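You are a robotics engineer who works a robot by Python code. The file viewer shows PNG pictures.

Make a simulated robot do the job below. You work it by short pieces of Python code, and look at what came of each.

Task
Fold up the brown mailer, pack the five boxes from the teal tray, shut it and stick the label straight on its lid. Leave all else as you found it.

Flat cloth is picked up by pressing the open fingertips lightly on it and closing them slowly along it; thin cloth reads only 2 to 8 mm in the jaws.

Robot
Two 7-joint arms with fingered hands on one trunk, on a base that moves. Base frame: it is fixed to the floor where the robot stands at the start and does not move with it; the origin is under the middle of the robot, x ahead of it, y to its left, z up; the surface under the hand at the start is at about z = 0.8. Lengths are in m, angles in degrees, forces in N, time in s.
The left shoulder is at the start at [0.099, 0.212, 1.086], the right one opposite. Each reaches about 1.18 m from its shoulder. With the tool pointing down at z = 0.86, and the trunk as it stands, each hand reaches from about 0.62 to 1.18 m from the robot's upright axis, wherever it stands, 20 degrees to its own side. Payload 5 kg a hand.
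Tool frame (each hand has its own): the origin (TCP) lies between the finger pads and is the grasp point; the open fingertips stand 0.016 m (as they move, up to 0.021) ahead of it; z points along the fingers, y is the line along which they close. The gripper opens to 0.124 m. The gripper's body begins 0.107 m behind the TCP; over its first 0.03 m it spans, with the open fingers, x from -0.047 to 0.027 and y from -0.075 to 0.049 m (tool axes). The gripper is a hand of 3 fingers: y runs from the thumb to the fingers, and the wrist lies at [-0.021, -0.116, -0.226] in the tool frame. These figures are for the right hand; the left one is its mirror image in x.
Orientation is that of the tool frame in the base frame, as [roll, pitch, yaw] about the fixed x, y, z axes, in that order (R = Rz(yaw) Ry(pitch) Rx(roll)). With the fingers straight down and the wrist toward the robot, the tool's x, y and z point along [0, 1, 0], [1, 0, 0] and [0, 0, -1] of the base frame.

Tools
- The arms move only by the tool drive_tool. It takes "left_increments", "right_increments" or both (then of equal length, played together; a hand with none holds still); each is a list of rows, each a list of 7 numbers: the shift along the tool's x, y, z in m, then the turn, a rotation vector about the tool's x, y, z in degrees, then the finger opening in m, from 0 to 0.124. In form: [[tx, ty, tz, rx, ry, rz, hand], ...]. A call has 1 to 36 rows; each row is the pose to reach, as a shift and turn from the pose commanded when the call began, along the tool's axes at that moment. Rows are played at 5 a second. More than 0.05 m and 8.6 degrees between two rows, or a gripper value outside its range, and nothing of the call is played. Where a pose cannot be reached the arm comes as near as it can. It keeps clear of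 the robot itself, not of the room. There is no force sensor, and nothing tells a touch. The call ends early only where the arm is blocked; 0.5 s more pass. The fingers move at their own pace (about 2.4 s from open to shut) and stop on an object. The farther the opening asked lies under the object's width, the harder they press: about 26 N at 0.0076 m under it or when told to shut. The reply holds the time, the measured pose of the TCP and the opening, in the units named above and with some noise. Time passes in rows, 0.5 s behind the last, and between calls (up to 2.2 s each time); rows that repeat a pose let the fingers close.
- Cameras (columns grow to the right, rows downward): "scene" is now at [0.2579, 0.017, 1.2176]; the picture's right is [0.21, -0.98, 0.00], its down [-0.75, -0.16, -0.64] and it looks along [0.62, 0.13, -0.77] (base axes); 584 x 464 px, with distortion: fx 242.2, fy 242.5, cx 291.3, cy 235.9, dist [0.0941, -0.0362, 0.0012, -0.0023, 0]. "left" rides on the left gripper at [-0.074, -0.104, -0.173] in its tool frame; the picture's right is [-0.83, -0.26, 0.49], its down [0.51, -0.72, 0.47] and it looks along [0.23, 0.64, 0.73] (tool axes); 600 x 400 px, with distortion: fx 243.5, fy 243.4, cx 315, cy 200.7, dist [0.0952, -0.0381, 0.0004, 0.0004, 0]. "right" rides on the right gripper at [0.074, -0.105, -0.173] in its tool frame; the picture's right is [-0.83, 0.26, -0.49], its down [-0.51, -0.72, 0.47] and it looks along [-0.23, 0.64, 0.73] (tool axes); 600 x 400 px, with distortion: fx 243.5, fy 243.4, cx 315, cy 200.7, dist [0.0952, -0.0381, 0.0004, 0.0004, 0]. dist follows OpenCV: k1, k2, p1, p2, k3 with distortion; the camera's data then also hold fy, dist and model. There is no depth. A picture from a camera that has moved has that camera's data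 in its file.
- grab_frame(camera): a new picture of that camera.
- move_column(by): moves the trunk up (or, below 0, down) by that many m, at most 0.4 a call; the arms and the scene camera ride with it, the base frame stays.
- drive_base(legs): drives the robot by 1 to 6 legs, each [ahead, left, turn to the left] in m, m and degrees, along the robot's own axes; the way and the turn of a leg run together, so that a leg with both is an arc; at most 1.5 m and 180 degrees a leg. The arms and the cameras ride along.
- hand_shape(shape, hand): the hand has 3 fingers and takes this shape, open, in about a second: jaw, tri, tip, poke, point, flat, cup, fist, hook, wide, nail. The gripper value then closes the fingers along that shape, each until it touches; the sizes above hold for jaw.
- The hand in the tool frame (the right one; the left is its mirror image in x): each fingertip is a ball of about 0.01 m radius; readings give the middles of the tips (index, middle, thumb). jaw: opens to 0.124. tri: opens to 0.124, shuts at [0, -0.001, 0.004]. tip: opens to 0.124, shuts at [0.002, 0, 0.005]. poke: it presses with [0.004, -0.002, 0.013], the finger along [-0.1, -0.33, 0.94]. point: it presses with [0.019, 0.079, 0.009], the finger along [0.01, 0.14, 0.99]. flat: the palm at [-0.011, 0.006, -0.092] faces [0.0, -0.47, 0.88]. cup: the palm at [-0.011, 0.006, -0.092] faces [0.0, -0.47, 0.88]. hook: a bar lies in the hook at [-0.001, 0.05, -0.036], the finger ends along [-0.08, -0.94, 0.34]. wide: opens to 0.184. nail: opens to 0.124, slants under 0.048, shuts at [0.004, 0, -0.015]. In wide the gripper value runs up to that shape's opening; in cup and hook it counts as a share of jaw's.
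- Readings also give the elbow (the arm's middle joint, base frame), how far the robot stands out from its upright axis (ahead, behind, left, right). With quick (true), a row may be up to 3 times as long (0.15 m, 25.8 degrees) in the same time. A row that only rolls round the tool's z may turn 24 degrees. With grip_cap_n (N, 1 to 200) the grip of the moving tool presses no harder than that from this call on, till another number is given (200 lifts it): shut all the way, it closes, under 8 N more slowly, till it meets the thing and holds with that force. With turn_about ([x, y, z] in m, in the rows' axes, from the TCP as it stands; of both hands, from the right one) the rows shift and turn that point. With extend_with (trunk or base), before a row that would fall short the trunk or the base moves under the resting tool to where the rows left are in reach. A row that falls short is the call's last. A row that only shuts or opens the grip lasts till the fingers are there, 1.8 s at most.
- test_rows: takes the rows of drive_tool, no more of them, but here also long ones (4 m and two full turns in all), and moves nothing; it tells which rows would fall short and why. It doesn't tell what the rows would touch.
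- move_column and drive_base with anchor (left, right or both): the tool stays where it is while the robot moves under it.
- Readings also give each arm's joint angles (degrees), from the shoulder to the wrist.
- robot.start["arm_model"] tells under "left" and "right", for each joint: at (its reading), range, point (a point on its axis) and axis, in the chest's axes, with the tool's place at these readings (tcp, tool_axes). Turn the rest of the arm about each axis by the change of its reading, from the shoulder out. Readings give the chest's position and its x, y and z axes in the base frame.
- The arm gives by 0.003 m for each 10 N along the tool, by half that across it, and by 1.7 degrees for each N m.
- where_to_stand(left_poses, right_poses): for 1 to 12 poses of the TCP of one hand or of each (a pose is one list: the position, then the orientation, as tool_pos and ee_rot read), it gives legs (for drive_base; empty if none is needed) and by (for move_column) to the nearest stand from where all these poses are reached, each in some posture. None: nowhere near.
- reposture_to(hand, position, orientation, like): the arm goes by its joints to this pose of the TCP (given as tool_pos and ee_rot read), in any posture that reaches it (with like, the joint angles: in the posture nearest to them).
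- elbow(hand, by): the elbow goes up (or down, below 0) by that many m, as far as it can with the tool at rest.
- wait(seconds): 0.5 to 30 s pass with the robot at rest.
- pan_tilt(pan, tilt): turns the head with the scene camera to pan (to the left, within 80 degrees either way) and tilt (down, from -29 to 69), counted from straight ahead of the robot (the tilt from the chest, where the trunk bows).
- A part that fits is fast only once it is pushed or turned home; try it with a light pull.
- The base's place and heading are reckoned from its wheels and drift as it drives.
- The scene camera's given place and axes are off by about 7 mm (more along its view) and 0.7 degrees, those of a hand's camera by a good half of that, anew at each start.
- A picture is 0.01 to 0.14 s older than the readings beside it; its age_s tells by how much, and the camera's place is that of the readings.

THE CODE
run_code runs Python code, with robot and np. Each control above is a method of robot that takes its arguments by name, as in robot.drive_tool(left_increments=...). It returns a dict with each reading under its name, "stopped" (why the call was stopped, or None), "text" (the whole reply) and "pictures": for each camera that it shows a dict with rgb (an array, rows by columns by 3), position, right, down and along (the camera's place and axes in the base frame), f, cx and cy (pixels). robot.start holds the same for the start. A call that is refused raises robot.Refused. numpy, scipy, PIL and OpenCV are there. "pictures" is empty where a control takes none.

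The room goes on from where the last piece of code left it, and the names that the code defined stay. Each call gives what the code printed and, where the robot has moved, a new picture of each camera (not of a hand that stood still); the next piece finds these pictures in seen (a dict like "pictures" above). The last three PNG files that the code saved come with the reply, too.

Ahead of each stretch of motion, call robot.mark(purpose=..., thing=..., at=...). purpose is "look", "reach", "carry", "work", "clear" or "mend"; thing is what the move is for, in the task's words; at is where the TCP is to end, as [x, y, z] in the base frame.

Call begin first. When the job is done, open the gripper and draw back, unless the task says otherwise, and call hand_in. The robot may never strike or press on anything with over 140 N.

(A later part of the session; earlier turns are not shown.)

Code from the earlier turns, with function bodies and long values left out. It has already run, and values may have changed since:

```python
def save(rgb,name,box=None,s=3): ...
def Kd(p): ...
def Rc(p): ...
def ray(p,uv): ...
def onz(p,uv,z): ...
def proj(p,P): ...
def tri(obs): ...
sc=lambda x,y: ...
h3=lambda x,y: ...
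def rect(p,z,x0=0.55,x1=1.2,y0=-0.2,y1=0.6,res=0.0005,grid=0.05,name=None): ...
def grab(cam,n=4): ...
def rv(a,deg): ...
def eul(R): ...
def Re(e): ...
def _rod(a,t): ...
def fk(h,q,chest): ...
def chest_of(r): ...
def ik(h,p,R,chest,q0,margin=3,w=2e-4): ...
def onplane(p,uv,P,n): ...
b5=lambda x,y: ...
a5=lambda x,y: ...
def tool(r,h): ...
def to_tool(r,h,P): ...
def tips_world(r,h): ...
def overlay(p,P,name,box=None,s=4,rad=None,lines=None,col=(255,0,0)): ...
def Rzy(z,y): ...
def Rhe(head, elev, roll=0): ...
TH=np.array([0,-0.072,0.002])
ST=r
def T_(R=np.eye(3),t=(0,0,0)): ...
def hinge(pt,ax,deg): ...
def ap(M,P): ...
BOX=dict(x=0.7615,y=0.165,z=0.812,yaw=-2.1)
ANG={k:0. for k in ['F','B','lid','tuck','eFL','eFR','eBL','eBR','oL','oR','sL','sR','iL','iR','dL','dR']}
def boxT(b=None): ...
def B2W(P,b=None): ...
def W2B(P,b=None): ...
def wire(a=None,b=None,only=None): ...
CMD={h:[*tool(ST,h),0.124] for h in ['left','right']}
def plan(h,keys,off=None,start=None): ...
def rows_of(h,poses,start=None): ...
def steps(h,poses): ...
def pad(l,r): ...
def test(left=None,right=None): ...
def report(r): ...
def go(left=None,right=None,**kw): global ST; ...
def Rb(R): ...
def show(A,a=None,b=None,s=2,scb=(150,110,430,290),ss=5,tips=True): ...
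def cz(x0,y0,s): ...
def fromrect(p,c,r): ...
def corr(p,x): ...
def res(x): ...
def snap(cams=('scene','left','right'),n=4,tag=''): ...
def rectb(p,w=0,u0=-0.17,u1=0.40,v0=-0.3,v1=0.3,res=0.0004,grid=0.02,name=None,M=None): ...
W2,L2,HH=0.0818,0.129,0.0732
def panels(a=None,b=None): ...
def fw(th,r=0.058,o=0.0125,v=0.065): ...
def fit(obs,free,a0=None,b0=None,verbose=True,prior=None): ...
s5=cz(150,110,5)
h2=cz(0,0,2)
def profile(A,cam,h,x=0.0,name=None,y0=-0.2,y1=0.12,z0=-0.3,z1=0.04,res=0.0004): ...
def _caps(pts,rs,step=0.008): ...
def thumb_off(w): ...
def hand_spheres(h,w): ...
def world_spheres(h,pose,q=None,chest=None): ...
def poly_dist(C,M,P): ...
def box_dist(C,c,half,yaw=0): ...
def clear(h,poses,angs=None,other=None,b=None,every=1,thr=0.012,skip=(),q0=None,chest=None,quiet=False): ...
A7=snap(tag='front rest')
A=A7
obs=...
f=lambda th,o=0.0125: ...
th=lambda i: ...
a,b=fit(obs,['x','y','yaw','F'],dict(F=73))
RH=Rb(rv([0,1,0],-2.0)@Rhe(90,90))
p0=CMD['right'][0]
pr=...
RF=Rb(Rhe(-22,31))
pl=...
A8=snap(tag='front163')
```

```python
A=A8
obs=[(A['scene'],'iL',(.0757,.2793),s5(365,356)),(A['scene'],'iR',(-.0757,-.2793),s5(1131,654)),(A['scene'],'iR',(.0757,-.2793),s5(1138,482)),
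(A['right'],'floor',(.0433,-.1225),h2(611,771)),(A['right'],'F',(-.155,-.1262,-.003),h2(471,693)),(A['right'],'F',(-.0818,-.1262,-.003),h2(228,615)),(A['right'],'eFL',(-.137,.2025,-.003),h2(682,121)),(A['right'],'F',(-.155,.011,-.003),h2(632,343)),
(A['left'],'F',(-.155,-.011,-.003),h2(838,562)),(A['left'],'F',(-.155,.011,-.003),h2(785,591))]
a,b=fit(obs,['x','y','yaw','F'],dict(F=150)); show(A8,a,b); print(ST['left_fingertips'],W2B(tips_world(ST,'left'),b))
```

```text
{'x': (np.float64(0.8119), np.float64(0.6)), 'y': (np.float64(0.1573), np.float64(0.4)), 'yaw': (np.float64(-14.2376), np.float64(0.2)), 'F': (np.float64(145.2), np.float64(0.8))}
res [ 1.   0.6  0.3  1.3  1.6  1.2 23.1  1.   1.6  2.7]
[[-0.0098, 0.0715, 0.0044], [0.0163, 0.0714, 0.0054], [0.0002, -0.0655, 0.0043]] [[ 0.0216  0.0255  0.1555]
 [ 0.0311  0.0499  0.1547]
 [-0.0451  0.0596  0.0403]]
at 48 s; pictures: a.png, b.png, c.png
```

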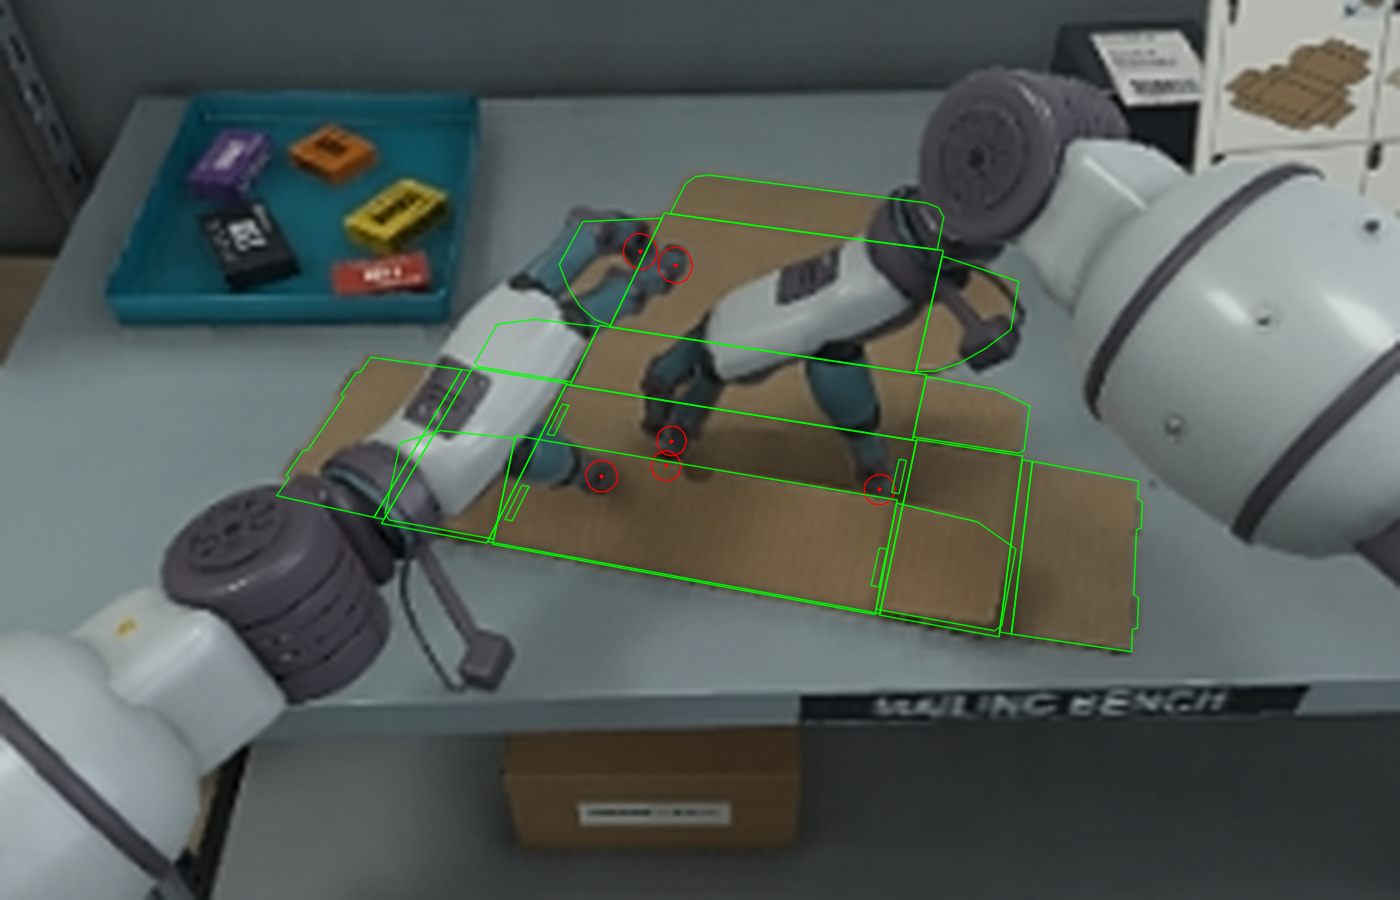

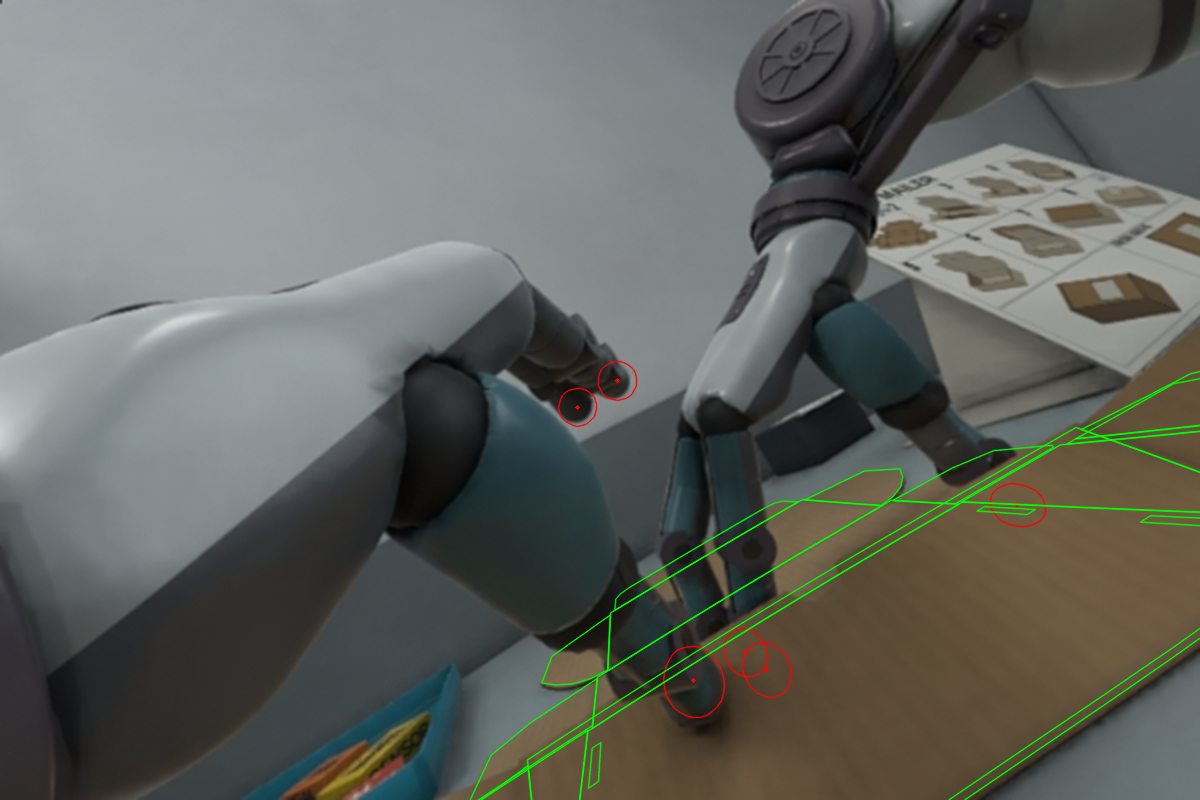

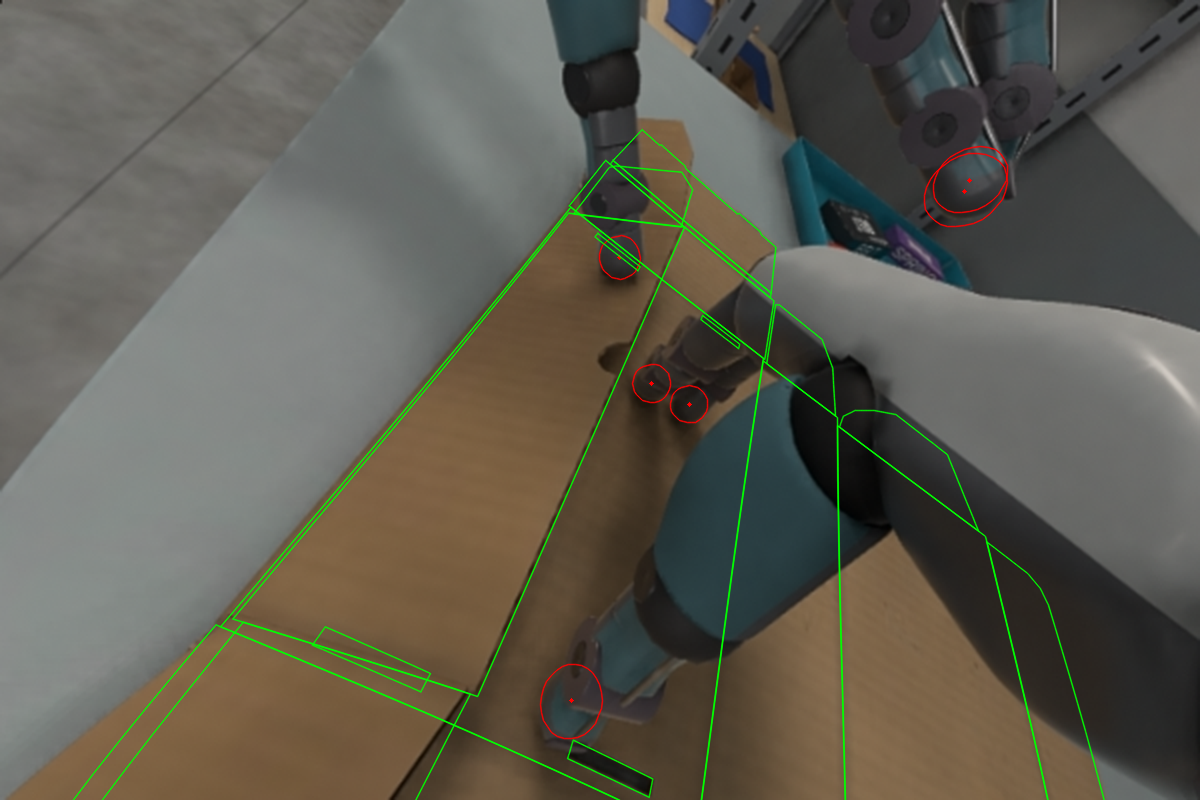

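```python
BOX.update(b); f=lambda th,o=0.0125:fw(th,0.057,o,0.06)
RE0=Rb(Rhe(-42,32))
pl=plan('left',[(3,f(135),None,None),(2,f(110,0.015),None,None),(3,B2W([-0.118,0.075,0.056]),None,None),(6,B2W([-0.135,0.182,0.036]),RE0,None)],off=TH)
print(steps('left',pl))
robot.mark(purpose='reach',thing='front left ear of the brown mailer',at=list(map(float,pl[-1][0])))
r=go(pl); A9=snap(tag='front rest2'); show(A9,dict(F=82))
```

```text
(np.float64(0.021733576634968676), np.float64(5.854198512916701))
left pos [0.7471 0.3371 0.9   ] err mm [ 1.   0.5 -0.8] rot err [-0.2 -0.   0.1] w 0.1192 jaw q [ 48.  50. -32.  98. -28.  31.  82.] elb [0.22 0.73 0.94]
right pos [0.8177 0.1165 0.8169] err mm [-0.3  2.7  7.2] rot err [ 0.8 -0.4  0.3] w 0.1131 jaw q [ 82.  28. -53.  78.  79. -69. -44.] elb [ 0.44 -0.25  0.99]
t 51.1 stopped None
["left joints allow a turn about the tool's z of: [260.0, -200.0]"]
at 52 s; pictures: scene, right, left, a.png, b.png, c.png
```

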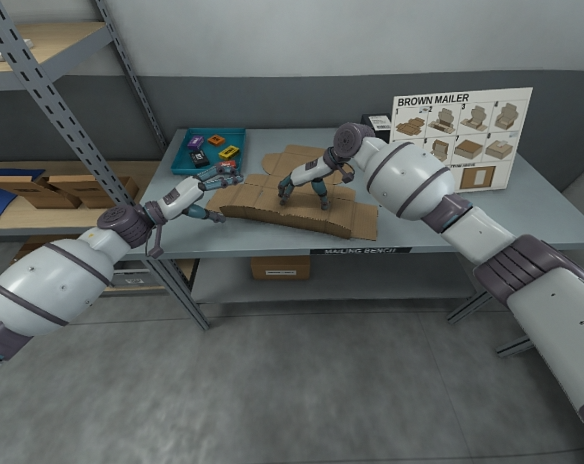

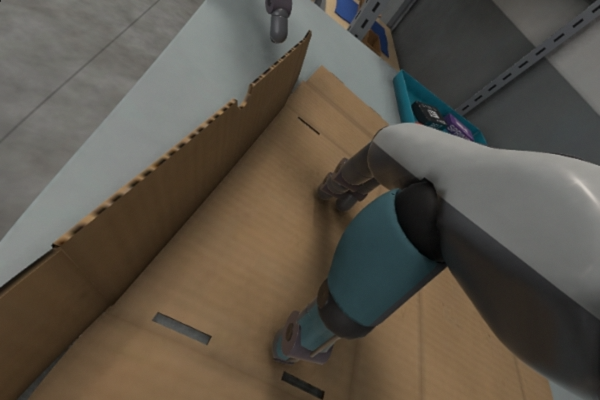

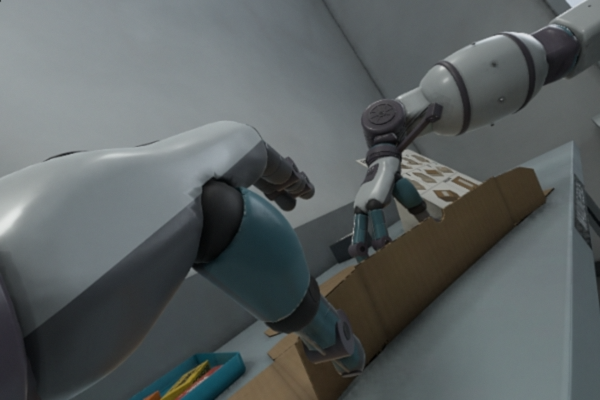

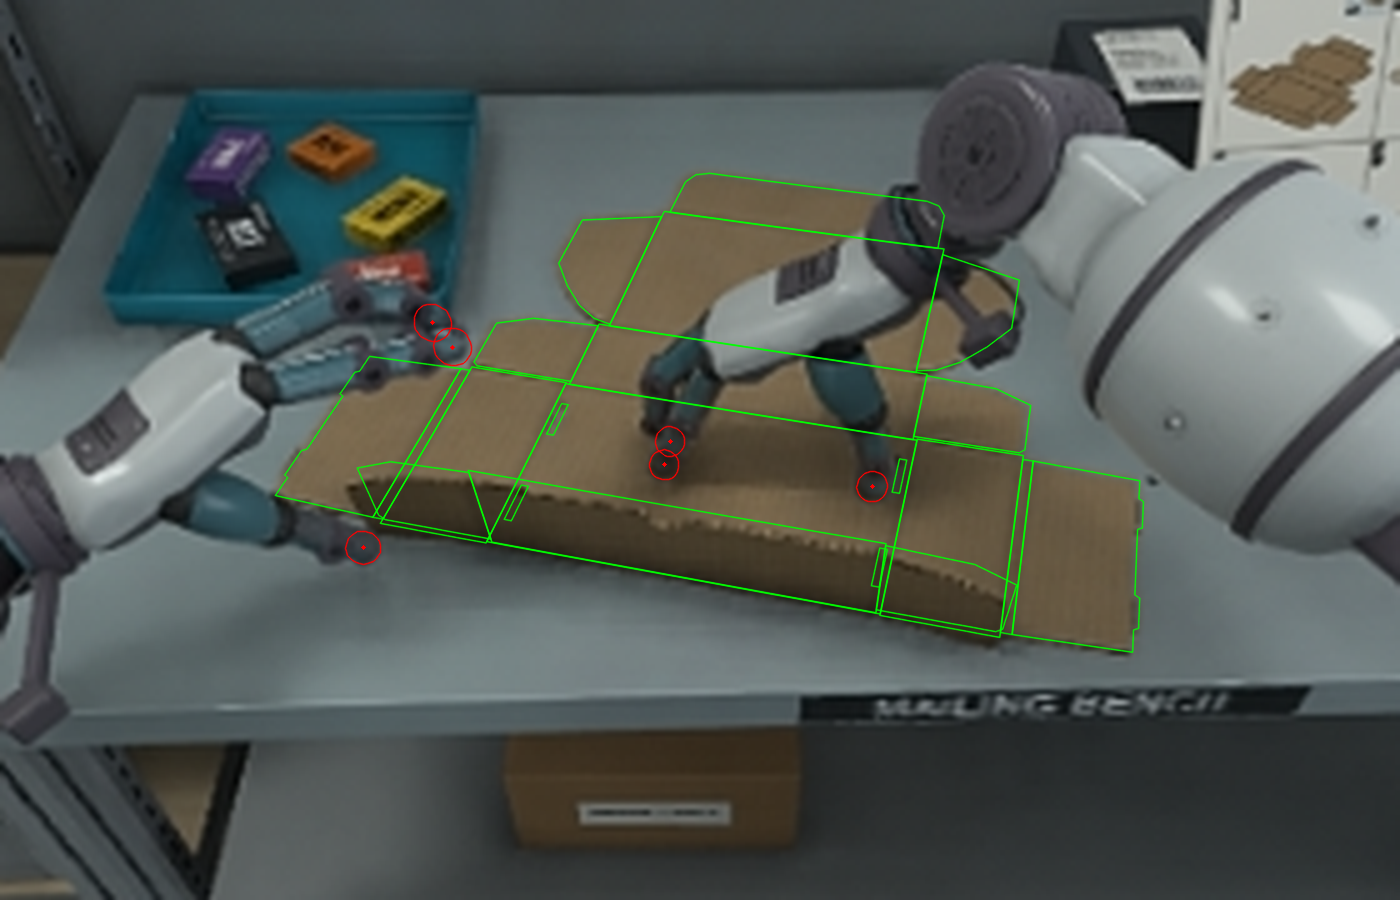

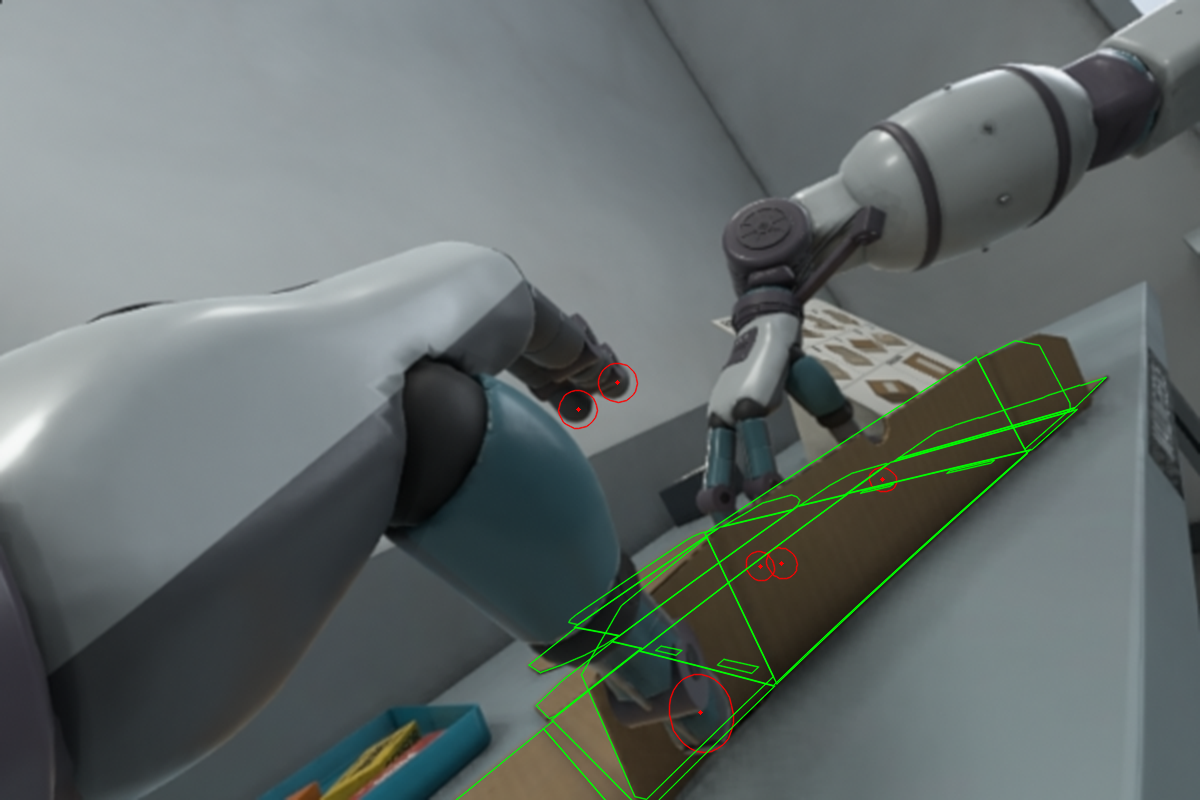

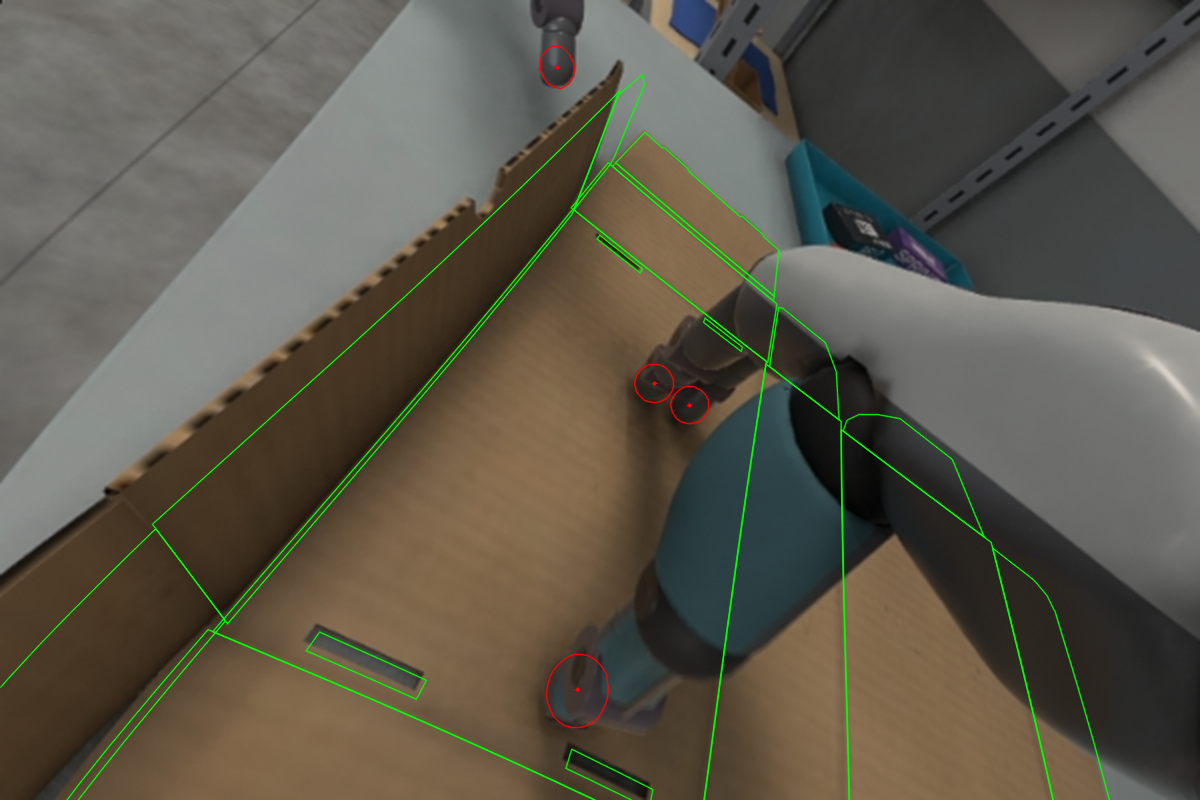

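```python
A=A9
obs=[(A['scene'],'iL',(.0757,.2793),s5(368,356)),(A['scene'],'iR',(-.0757,-.2793),s5(1132,652)),(A['scene'],'iR',(.0757,-.2793),s5(1139,481)),(A['scene'],'dL',(.286,.181),s5(582,220)),(A['scene'],'iL',(-.0757,.2793),s5(275,495)),
(A['right'],'floor',(-.0433,-.1225),h2(364,657)),(A['right'],'floor',(.0433,-.1225),h2(606,771)),(A['right'],'iL',(-.0757,.2793),h2(643,132)),(A['right'],'F',(-.155,-.1262),h2(120,493)),(A['right'],'F',(-.155,.011),h2(505,170)),(A['right'],'eFL',(-.137,.2025),h2(623,64)),(A['scene'],'eFL',(-.137,.2025),s5(348,484)),
(A['left'],'eFR',(-.137,-.2025,-.003),h2(1066,338)),(A['left'],'F',(-.155,-.011,-.003),h2(888,414))]
a,b=fit(obs,['x','y','yaw','F','eFL','eFR'],dict(F=77)); BOX.update(b); ANG.update(F=a['F'],eFL=a['eFL'],eFR=a['eFR'])
def onp(panel,a,u,v,o=0.0125,b=None): return ap(panels(a,b)[panel][0],[u,v,-0.0014-o])
Fphi=lambda ph:float(np.interp(ph,[-10,30,70,110,165],[77,79,80,75,69]))
earF=lambda ph,s=0.058,h=0.033,o=0.0125:onp('eFL',dict(F=Fphi(ph),eFL=ph),-(W2+h),0.1262+s,o)
phs=[-5,25,55,85,115,140,162]; hd=[-42,-44,-50,-58,-68,-77,-82]
pl=plan('left',[(n,earF(p),Rb(Rhe(h_,e_)),None) for n,p,h_,e_ in zip([3,2,2,2,2,2,3],phs,hd,[32,32,32,32,32,32,32])],off=TH)
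phi=lambda i:float(np.interp(i,[2,4,6,8,10,12,15],phs))
clear('left',pl,lambda i:dict(F=Fphi(phi(i)),eFL=phi(i)),every=2); test(pl)
ch=chest_of(ST)
for hd_ in (-90,-75,-60):
    R=Rb(Rhe(hd_,30)); 
    for P in ([0.105,0.215,0.01],[0.13,0.11,0.03],[0,0.29,0.01]):
        q,e,ea=ik('left',B2W(P)-R@TH,R,ch,np.array([73,34,-10,76,-50,89,110])); print(hd_,P,np.round(q),round(e,3),round(ea,1))
```

```text
{'x': (np.float64(0.8104), np.float64(0.5)), 'y': (np.float64(0.1594), np.float64(0.3)), 'yaw': (np.float64(-14.4152), np.float64(0.2)), 'F': (np.float64(78.5), np.float64(0.5)), 'eFL': (np.float64(-8.2), np.float64(1.2)), 'eFR': (np.float64(-6.3), np.float64(0.9))}
res [0.3 0.9 0.5 0.3 0.7 0.8 0.4 1.1 0.9 1.7 3.  0.9 0.2 2.2]
  thumb-eFL: min -0.6 mm at row 14 (rows 2..15)
  end q [ 74.  32. -48.  68. -33.  74.  87.] elbow [0.39 0.6  0.96]
left 16 rows, max step [0.017 5.071]
every row is in reach
left fingertips at the last pose, as now bent (base frame): [[0.748, 0.172, 0.963], [0.773, 0.168, 0.963], [0.765, 0.248, 0.843]]
-90 [0.105, 0.215, 0.01] [ 95.  13. -28.   9. -60.  91.  71.] 0.017 24.2
-90 [0.13, 0.11, 0.03] [ 96.   7. -39.   9. -49.  88.  73.] 0.013 19.6
-90 [0, 0.29, 0.01] [ 93.  20. -27.   9. -61. 108.  72.] 0.01 14.0
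-75 [0.105, 0.215, 0.01] [ 93.  13. -23.   9. -60.  87.  72.] 0.009 13.8
-75 [0.13, 0.11, 0.03] [ 95.   7. -36.   9. -47.  85.  73.] 0.006 9.1
-75 [0, 0.29, 0.01] [ 91.  20. -29.   9. -52. 103.  73.] 0.003 4.0
-60 [0.105, 0.215, 0.01] [ 92.  14. -31.   9. -46.  83.  71.] 0.002 3.3
-60 [0.13, 0.11, 0.03] [ 87.  10. -27.  23. -51.  75.  78.] 0.0 0.0
-60 [0, 0.29, 0.01] [ 76.  27. -22.  39. -48.  83.  83.] 0.0 0.0
at 54 s; pictures: scene
```

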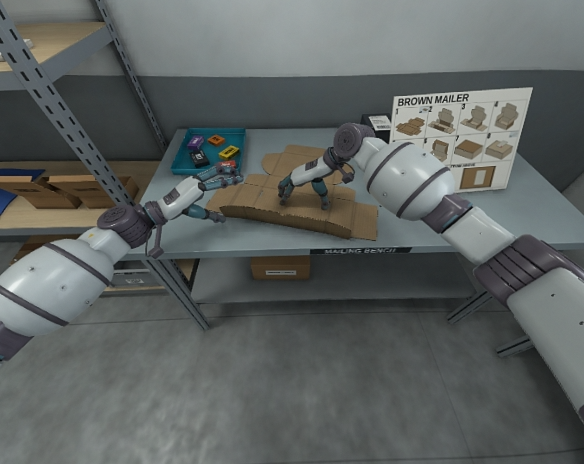

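```python
robot.mark(purpose='work',thing='front left ear of the brown mailer',at=list(map(float,pl[-1][0])))
r=go(pl); A10=snap(tag='earFL162'); show(A10,dict(F=70,eFL=160))
```

```text
left pos [0.7626 0.2119 0.9059] err mm [ 1.2 -0.1  1.1] rot err [-0.1 -0.1  0.3] w 0.1159 jaw q [ 75.  32. -49.  68. -32.  73.  86.] elb [0.4  0.61 0.96]
right pos [0.8173 0.1163 0.817 ] err mm [-0.7  2.5  7.3] rot err [ 0.8 -0.4  0.3] w 0.1128 jaw q [ 82.  28. -53.  78.  79. -69. -44.] elb [ 0.44 -0.25  0.99]
t 58.0 stopped None
["left joints allow a turn about the tool's z of: [280.0, -120.0]"]
at 59 s; pictures: scene, left, a.png, b.png, c.png
```

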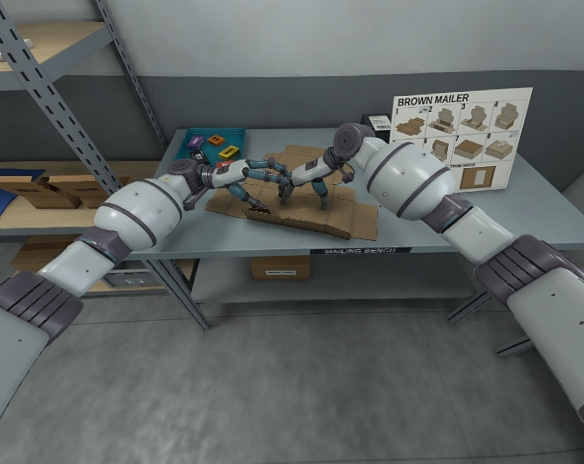

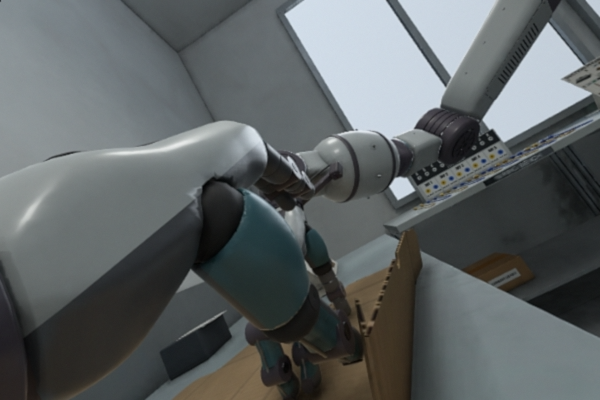

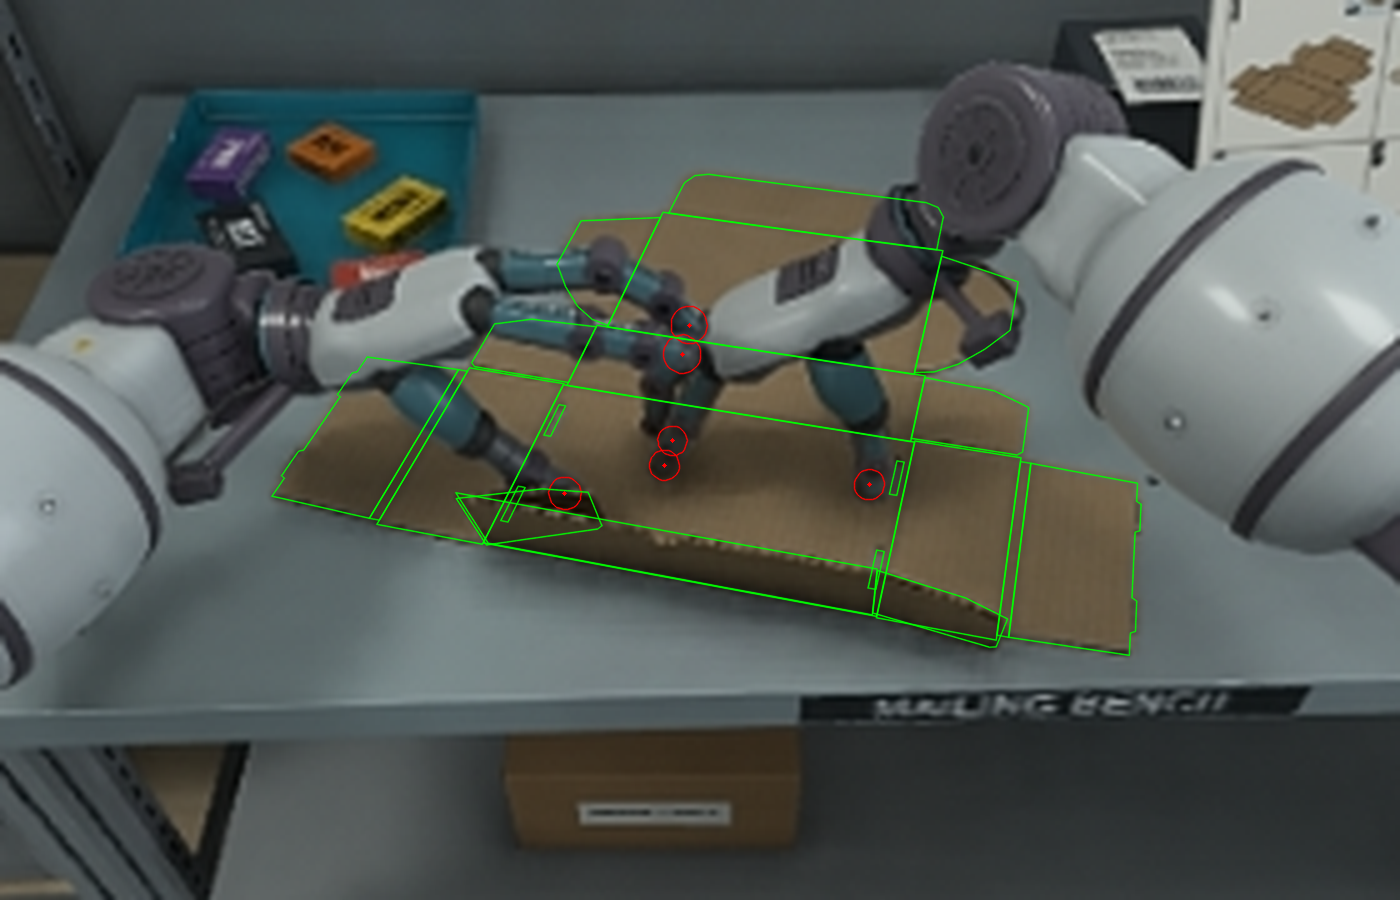

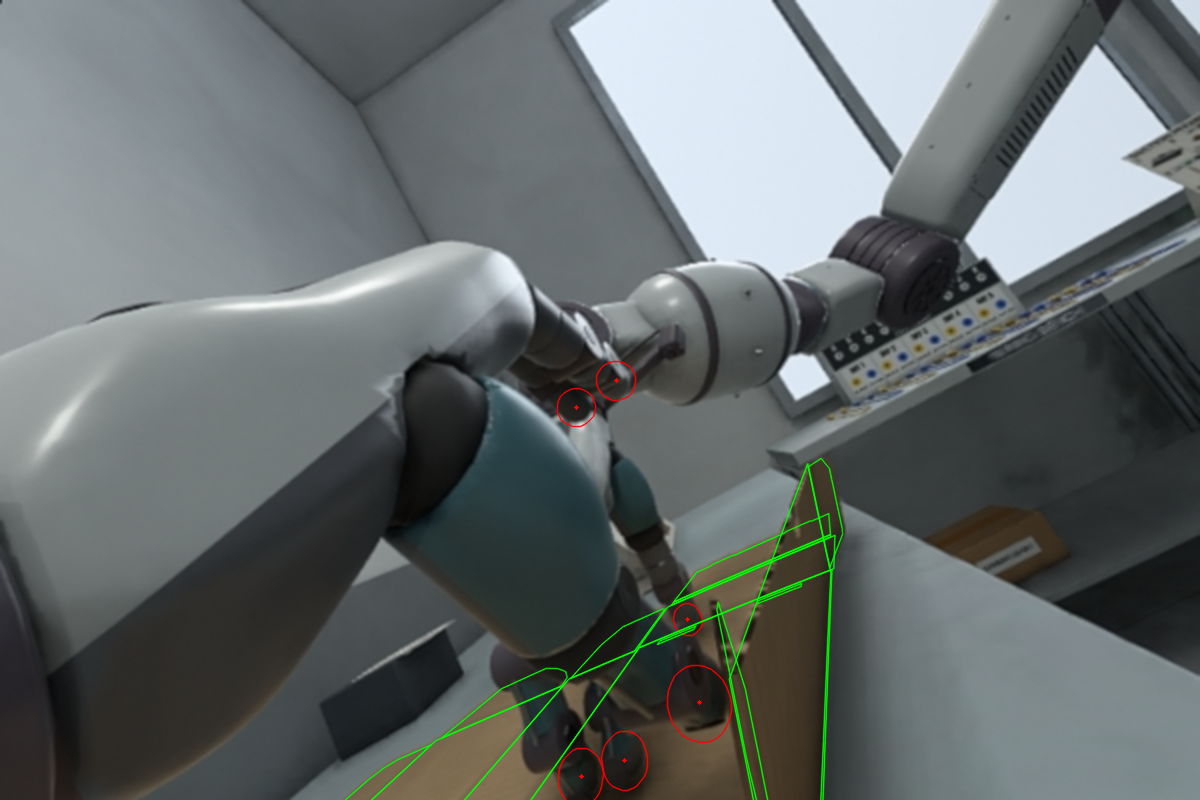

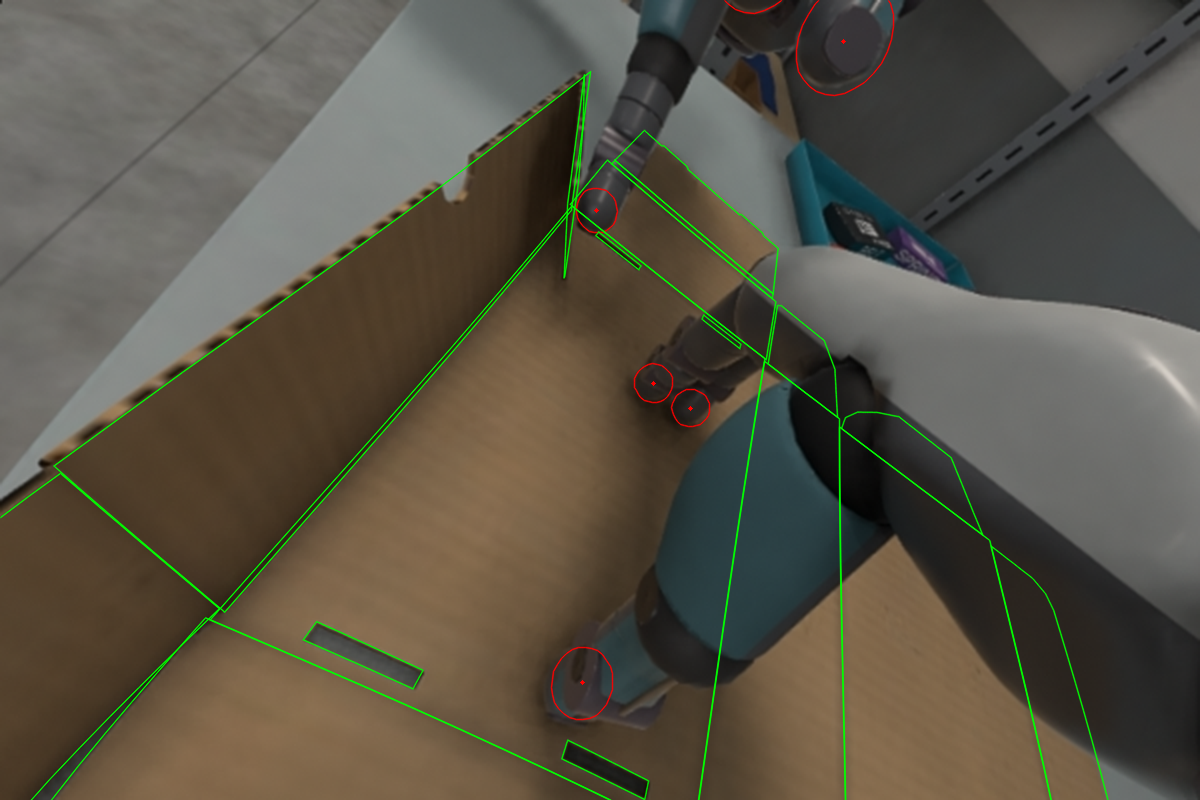

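```python
B1=dict(BOX); B2=dict(x=0.755,y=0.165,z=BOX['z'],yaw=0.0)
Mrel=boxT(B2)@np.linalg.inv(boxT(B1)); p0,R0,_=CMD['right']
pr=plan('right',[(8,None,None,None),(12,ap(Mrel,p0),Mrel[:3,:3]@R0,None)])
RN=Rhe(-82,58)
pl=plan('left',[(2,earF(135),Rb(Rhe(-80,32)),None),(2,earF(105),Rb(Rhe(-76,33)),None),(2,earF(75,o=0.016),Rb(Rhe(-72,35)),None),(3,B2W([-0.02,0.19,0.065]),Rb(Rhe(-68,40)),None),(11,B2W([0.11,0.235,0.06],B2),RN,None)],off=TH)
ch=chest_of(ST)
for hd_,e_ in ((-82,58),(-90,65),(-82,32)):
    R=Rhe(hd_,e_)
    for P in ([0.115,0.215,0.01],[0.14,0.11,0.02],[0,0.29,0.01]):
        q,e,ea=ik('left',B2W(P,B2)-R@TH,R,ch,np.array(ST['left_joint angles'])); print(hd_,e_,P,np.round(q),round(e,3),round(ea,1))
clear('left',pl[5:],dict(eFL=85),other=pr[5:],every=3); test(pl,pr)
```

```text
-82 58 [0.115, 0.215, 0.01] [ 86.  34. -57.  54. -50.  68.  94.] 0.0 0.0
-82 58 [0.14, 0.11, 0.02] [ 90.  26. -61.  52. -51.  63.  97.] 0.0 0.0
-82 58 [0, 0.29, 0.01] [ 72.  49. -46.  77. -51.  66.  98.] 0.0 0.0
-90 65 [0.115, 0.215, 0.01] [ 91.  31. -62.  50. -54.  75.  93.] 0.0 0.0
-90 65 [0.14, 0.11, 0.02] [ 94.  23. -66.  47. -54.  70.  95.] 0.0 0.0
-90 65 [0, 0.29, 0.01] [ 79.  48. -54.  75. -54.  72.  98.] 0.0 0.0
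-82 32 [0.115, 0.215, 0.01] [ 81.  30. -46.  41. -31.  81.  79.] 0.0 0.0
-82 32 [0.14, 0.11, 0.02] [ 83.  23. -49.  42. -32.  73.  80.] 0.0 0.0
-82 32 [0, 0.29, 0.01] [ 64.  44. -36.  66. -30.  77.  83.] 0.0 0.0
  end q [ 89.  38. -58.  58. -48.  68.  97.] elbow [0.43 0.64 1.06]
left 20 rows, max step [0.017 2.339]
right 20 rows, max step [0.006 1.895]
every row is in reach
left fingertips at the last pose, as now bent (base frame): [[0.873, 0.277, 0.936], [0.898, 0.28, 0.936], [0.864, 0.394, 0.865]]
right fingertips at the last pose, as now bent (base frame): [[0.763, 0.194, 0.806], [0.787, 0.196, 0.806], [0.775, 0.056, 0.808]]
at 61 s; pictures: scene
```

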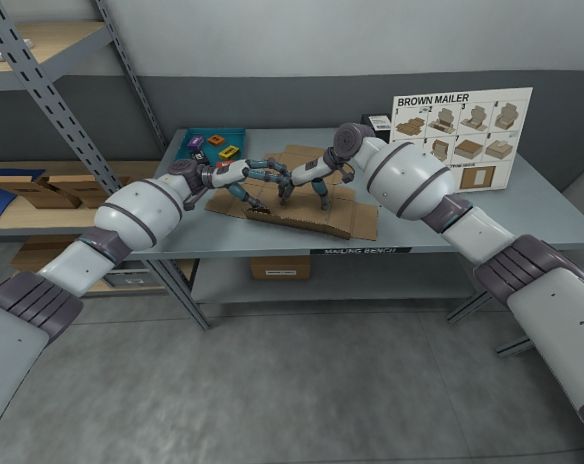

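```python
B2=dict(x=0.755,y=0.158,z=BOX['z'],yaw=0.0)
Mrel=boxT(B2)@np.linalg.inv(boxT(B1))
pr=plan('right',[(8,None,None,None),(12,ap(Mrel,p0),Mrel[:3,:3]@R0,None)])
pl=plan('left',[(2,earF(135),Rb(Rhe(-80,32)),None),(2,earF(105),Rb(Rhe(-76,33)),None),(2,earF(75,o=0.016),Rb(Rhe(-72,35)),None),(3,B2W([-0.02,0.19,0.065]),Rb(Rhe(-68,40)),None),(11,B2W([0.11,0.24,0.06],B2),RN,None)],off=TH)
robot.mark(purpose='mend',thing='brown mailer',at=list(map(float,pr[-1][0])))
r=go(pl,pr)
robot.mark(purpose='reach',thing='back wall of the brown mailer',at=list(map(float,pl[-1][0])))
ST=robot.hand_shape(shape='nail',hand='left'); report(ST); print(ST['left_fingertips'])
BOX.update(B2); A11=snap(tag='dragged'); show(A11,dict(eFL=85))
```

```text
left pos [0.8744 0.3381 0.9035] err mm [ 1.  -0.5  0.9] rot err [-0.   0.1 -0. ] w 0.1199 jaw q [ 89.  38. -59.  59. -48.  68.  98.] elb [0.43 0.64 1.06]
right pos [0.775  0.1188 0.8179] err mm [1.2 3.  8.2] rot err [ 1.2 -0.2 -0.5] w 0.1222 jaw q [ 81.  29. -54.  82.  86. -74. -55.] elb [ 0.44 -0.26  0.99]
t 65.7 stopped None
["left joints allow a turn about the tool's z of: [290.0, -50.0]", "right joints allow a turn about the tool's z of: [140.0, -130.0]"]
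left pos [0.8736 0.3389 0.9024] err mm [ 0.2  0.3 -0.2] rot err [ 0. -0. -0.] w 0.1123 nail q [ 89.  38. -59.  59. -48.  68.  98.] elb [0.43 0.64 1.06]
right pos [0.7751 0.1186 0.8175] err mm [1.3 2.8 7.8] rot err [ 1.1 -0.2 -0.3] w 0.1184 jaw q [ 81.  29. -54.  81.  86. -74. -55.] elb [ 0.44 -0.26  0.99]
t 66.6 stopped None
[[-0.0004, 0.071, 0.0033], [0.0128, -0.0044, -0.051], [-0.0009, -0.0721, 0.0016]]
at 68 s; pictures: scene, right, left, a.png, b.png, c.png
```

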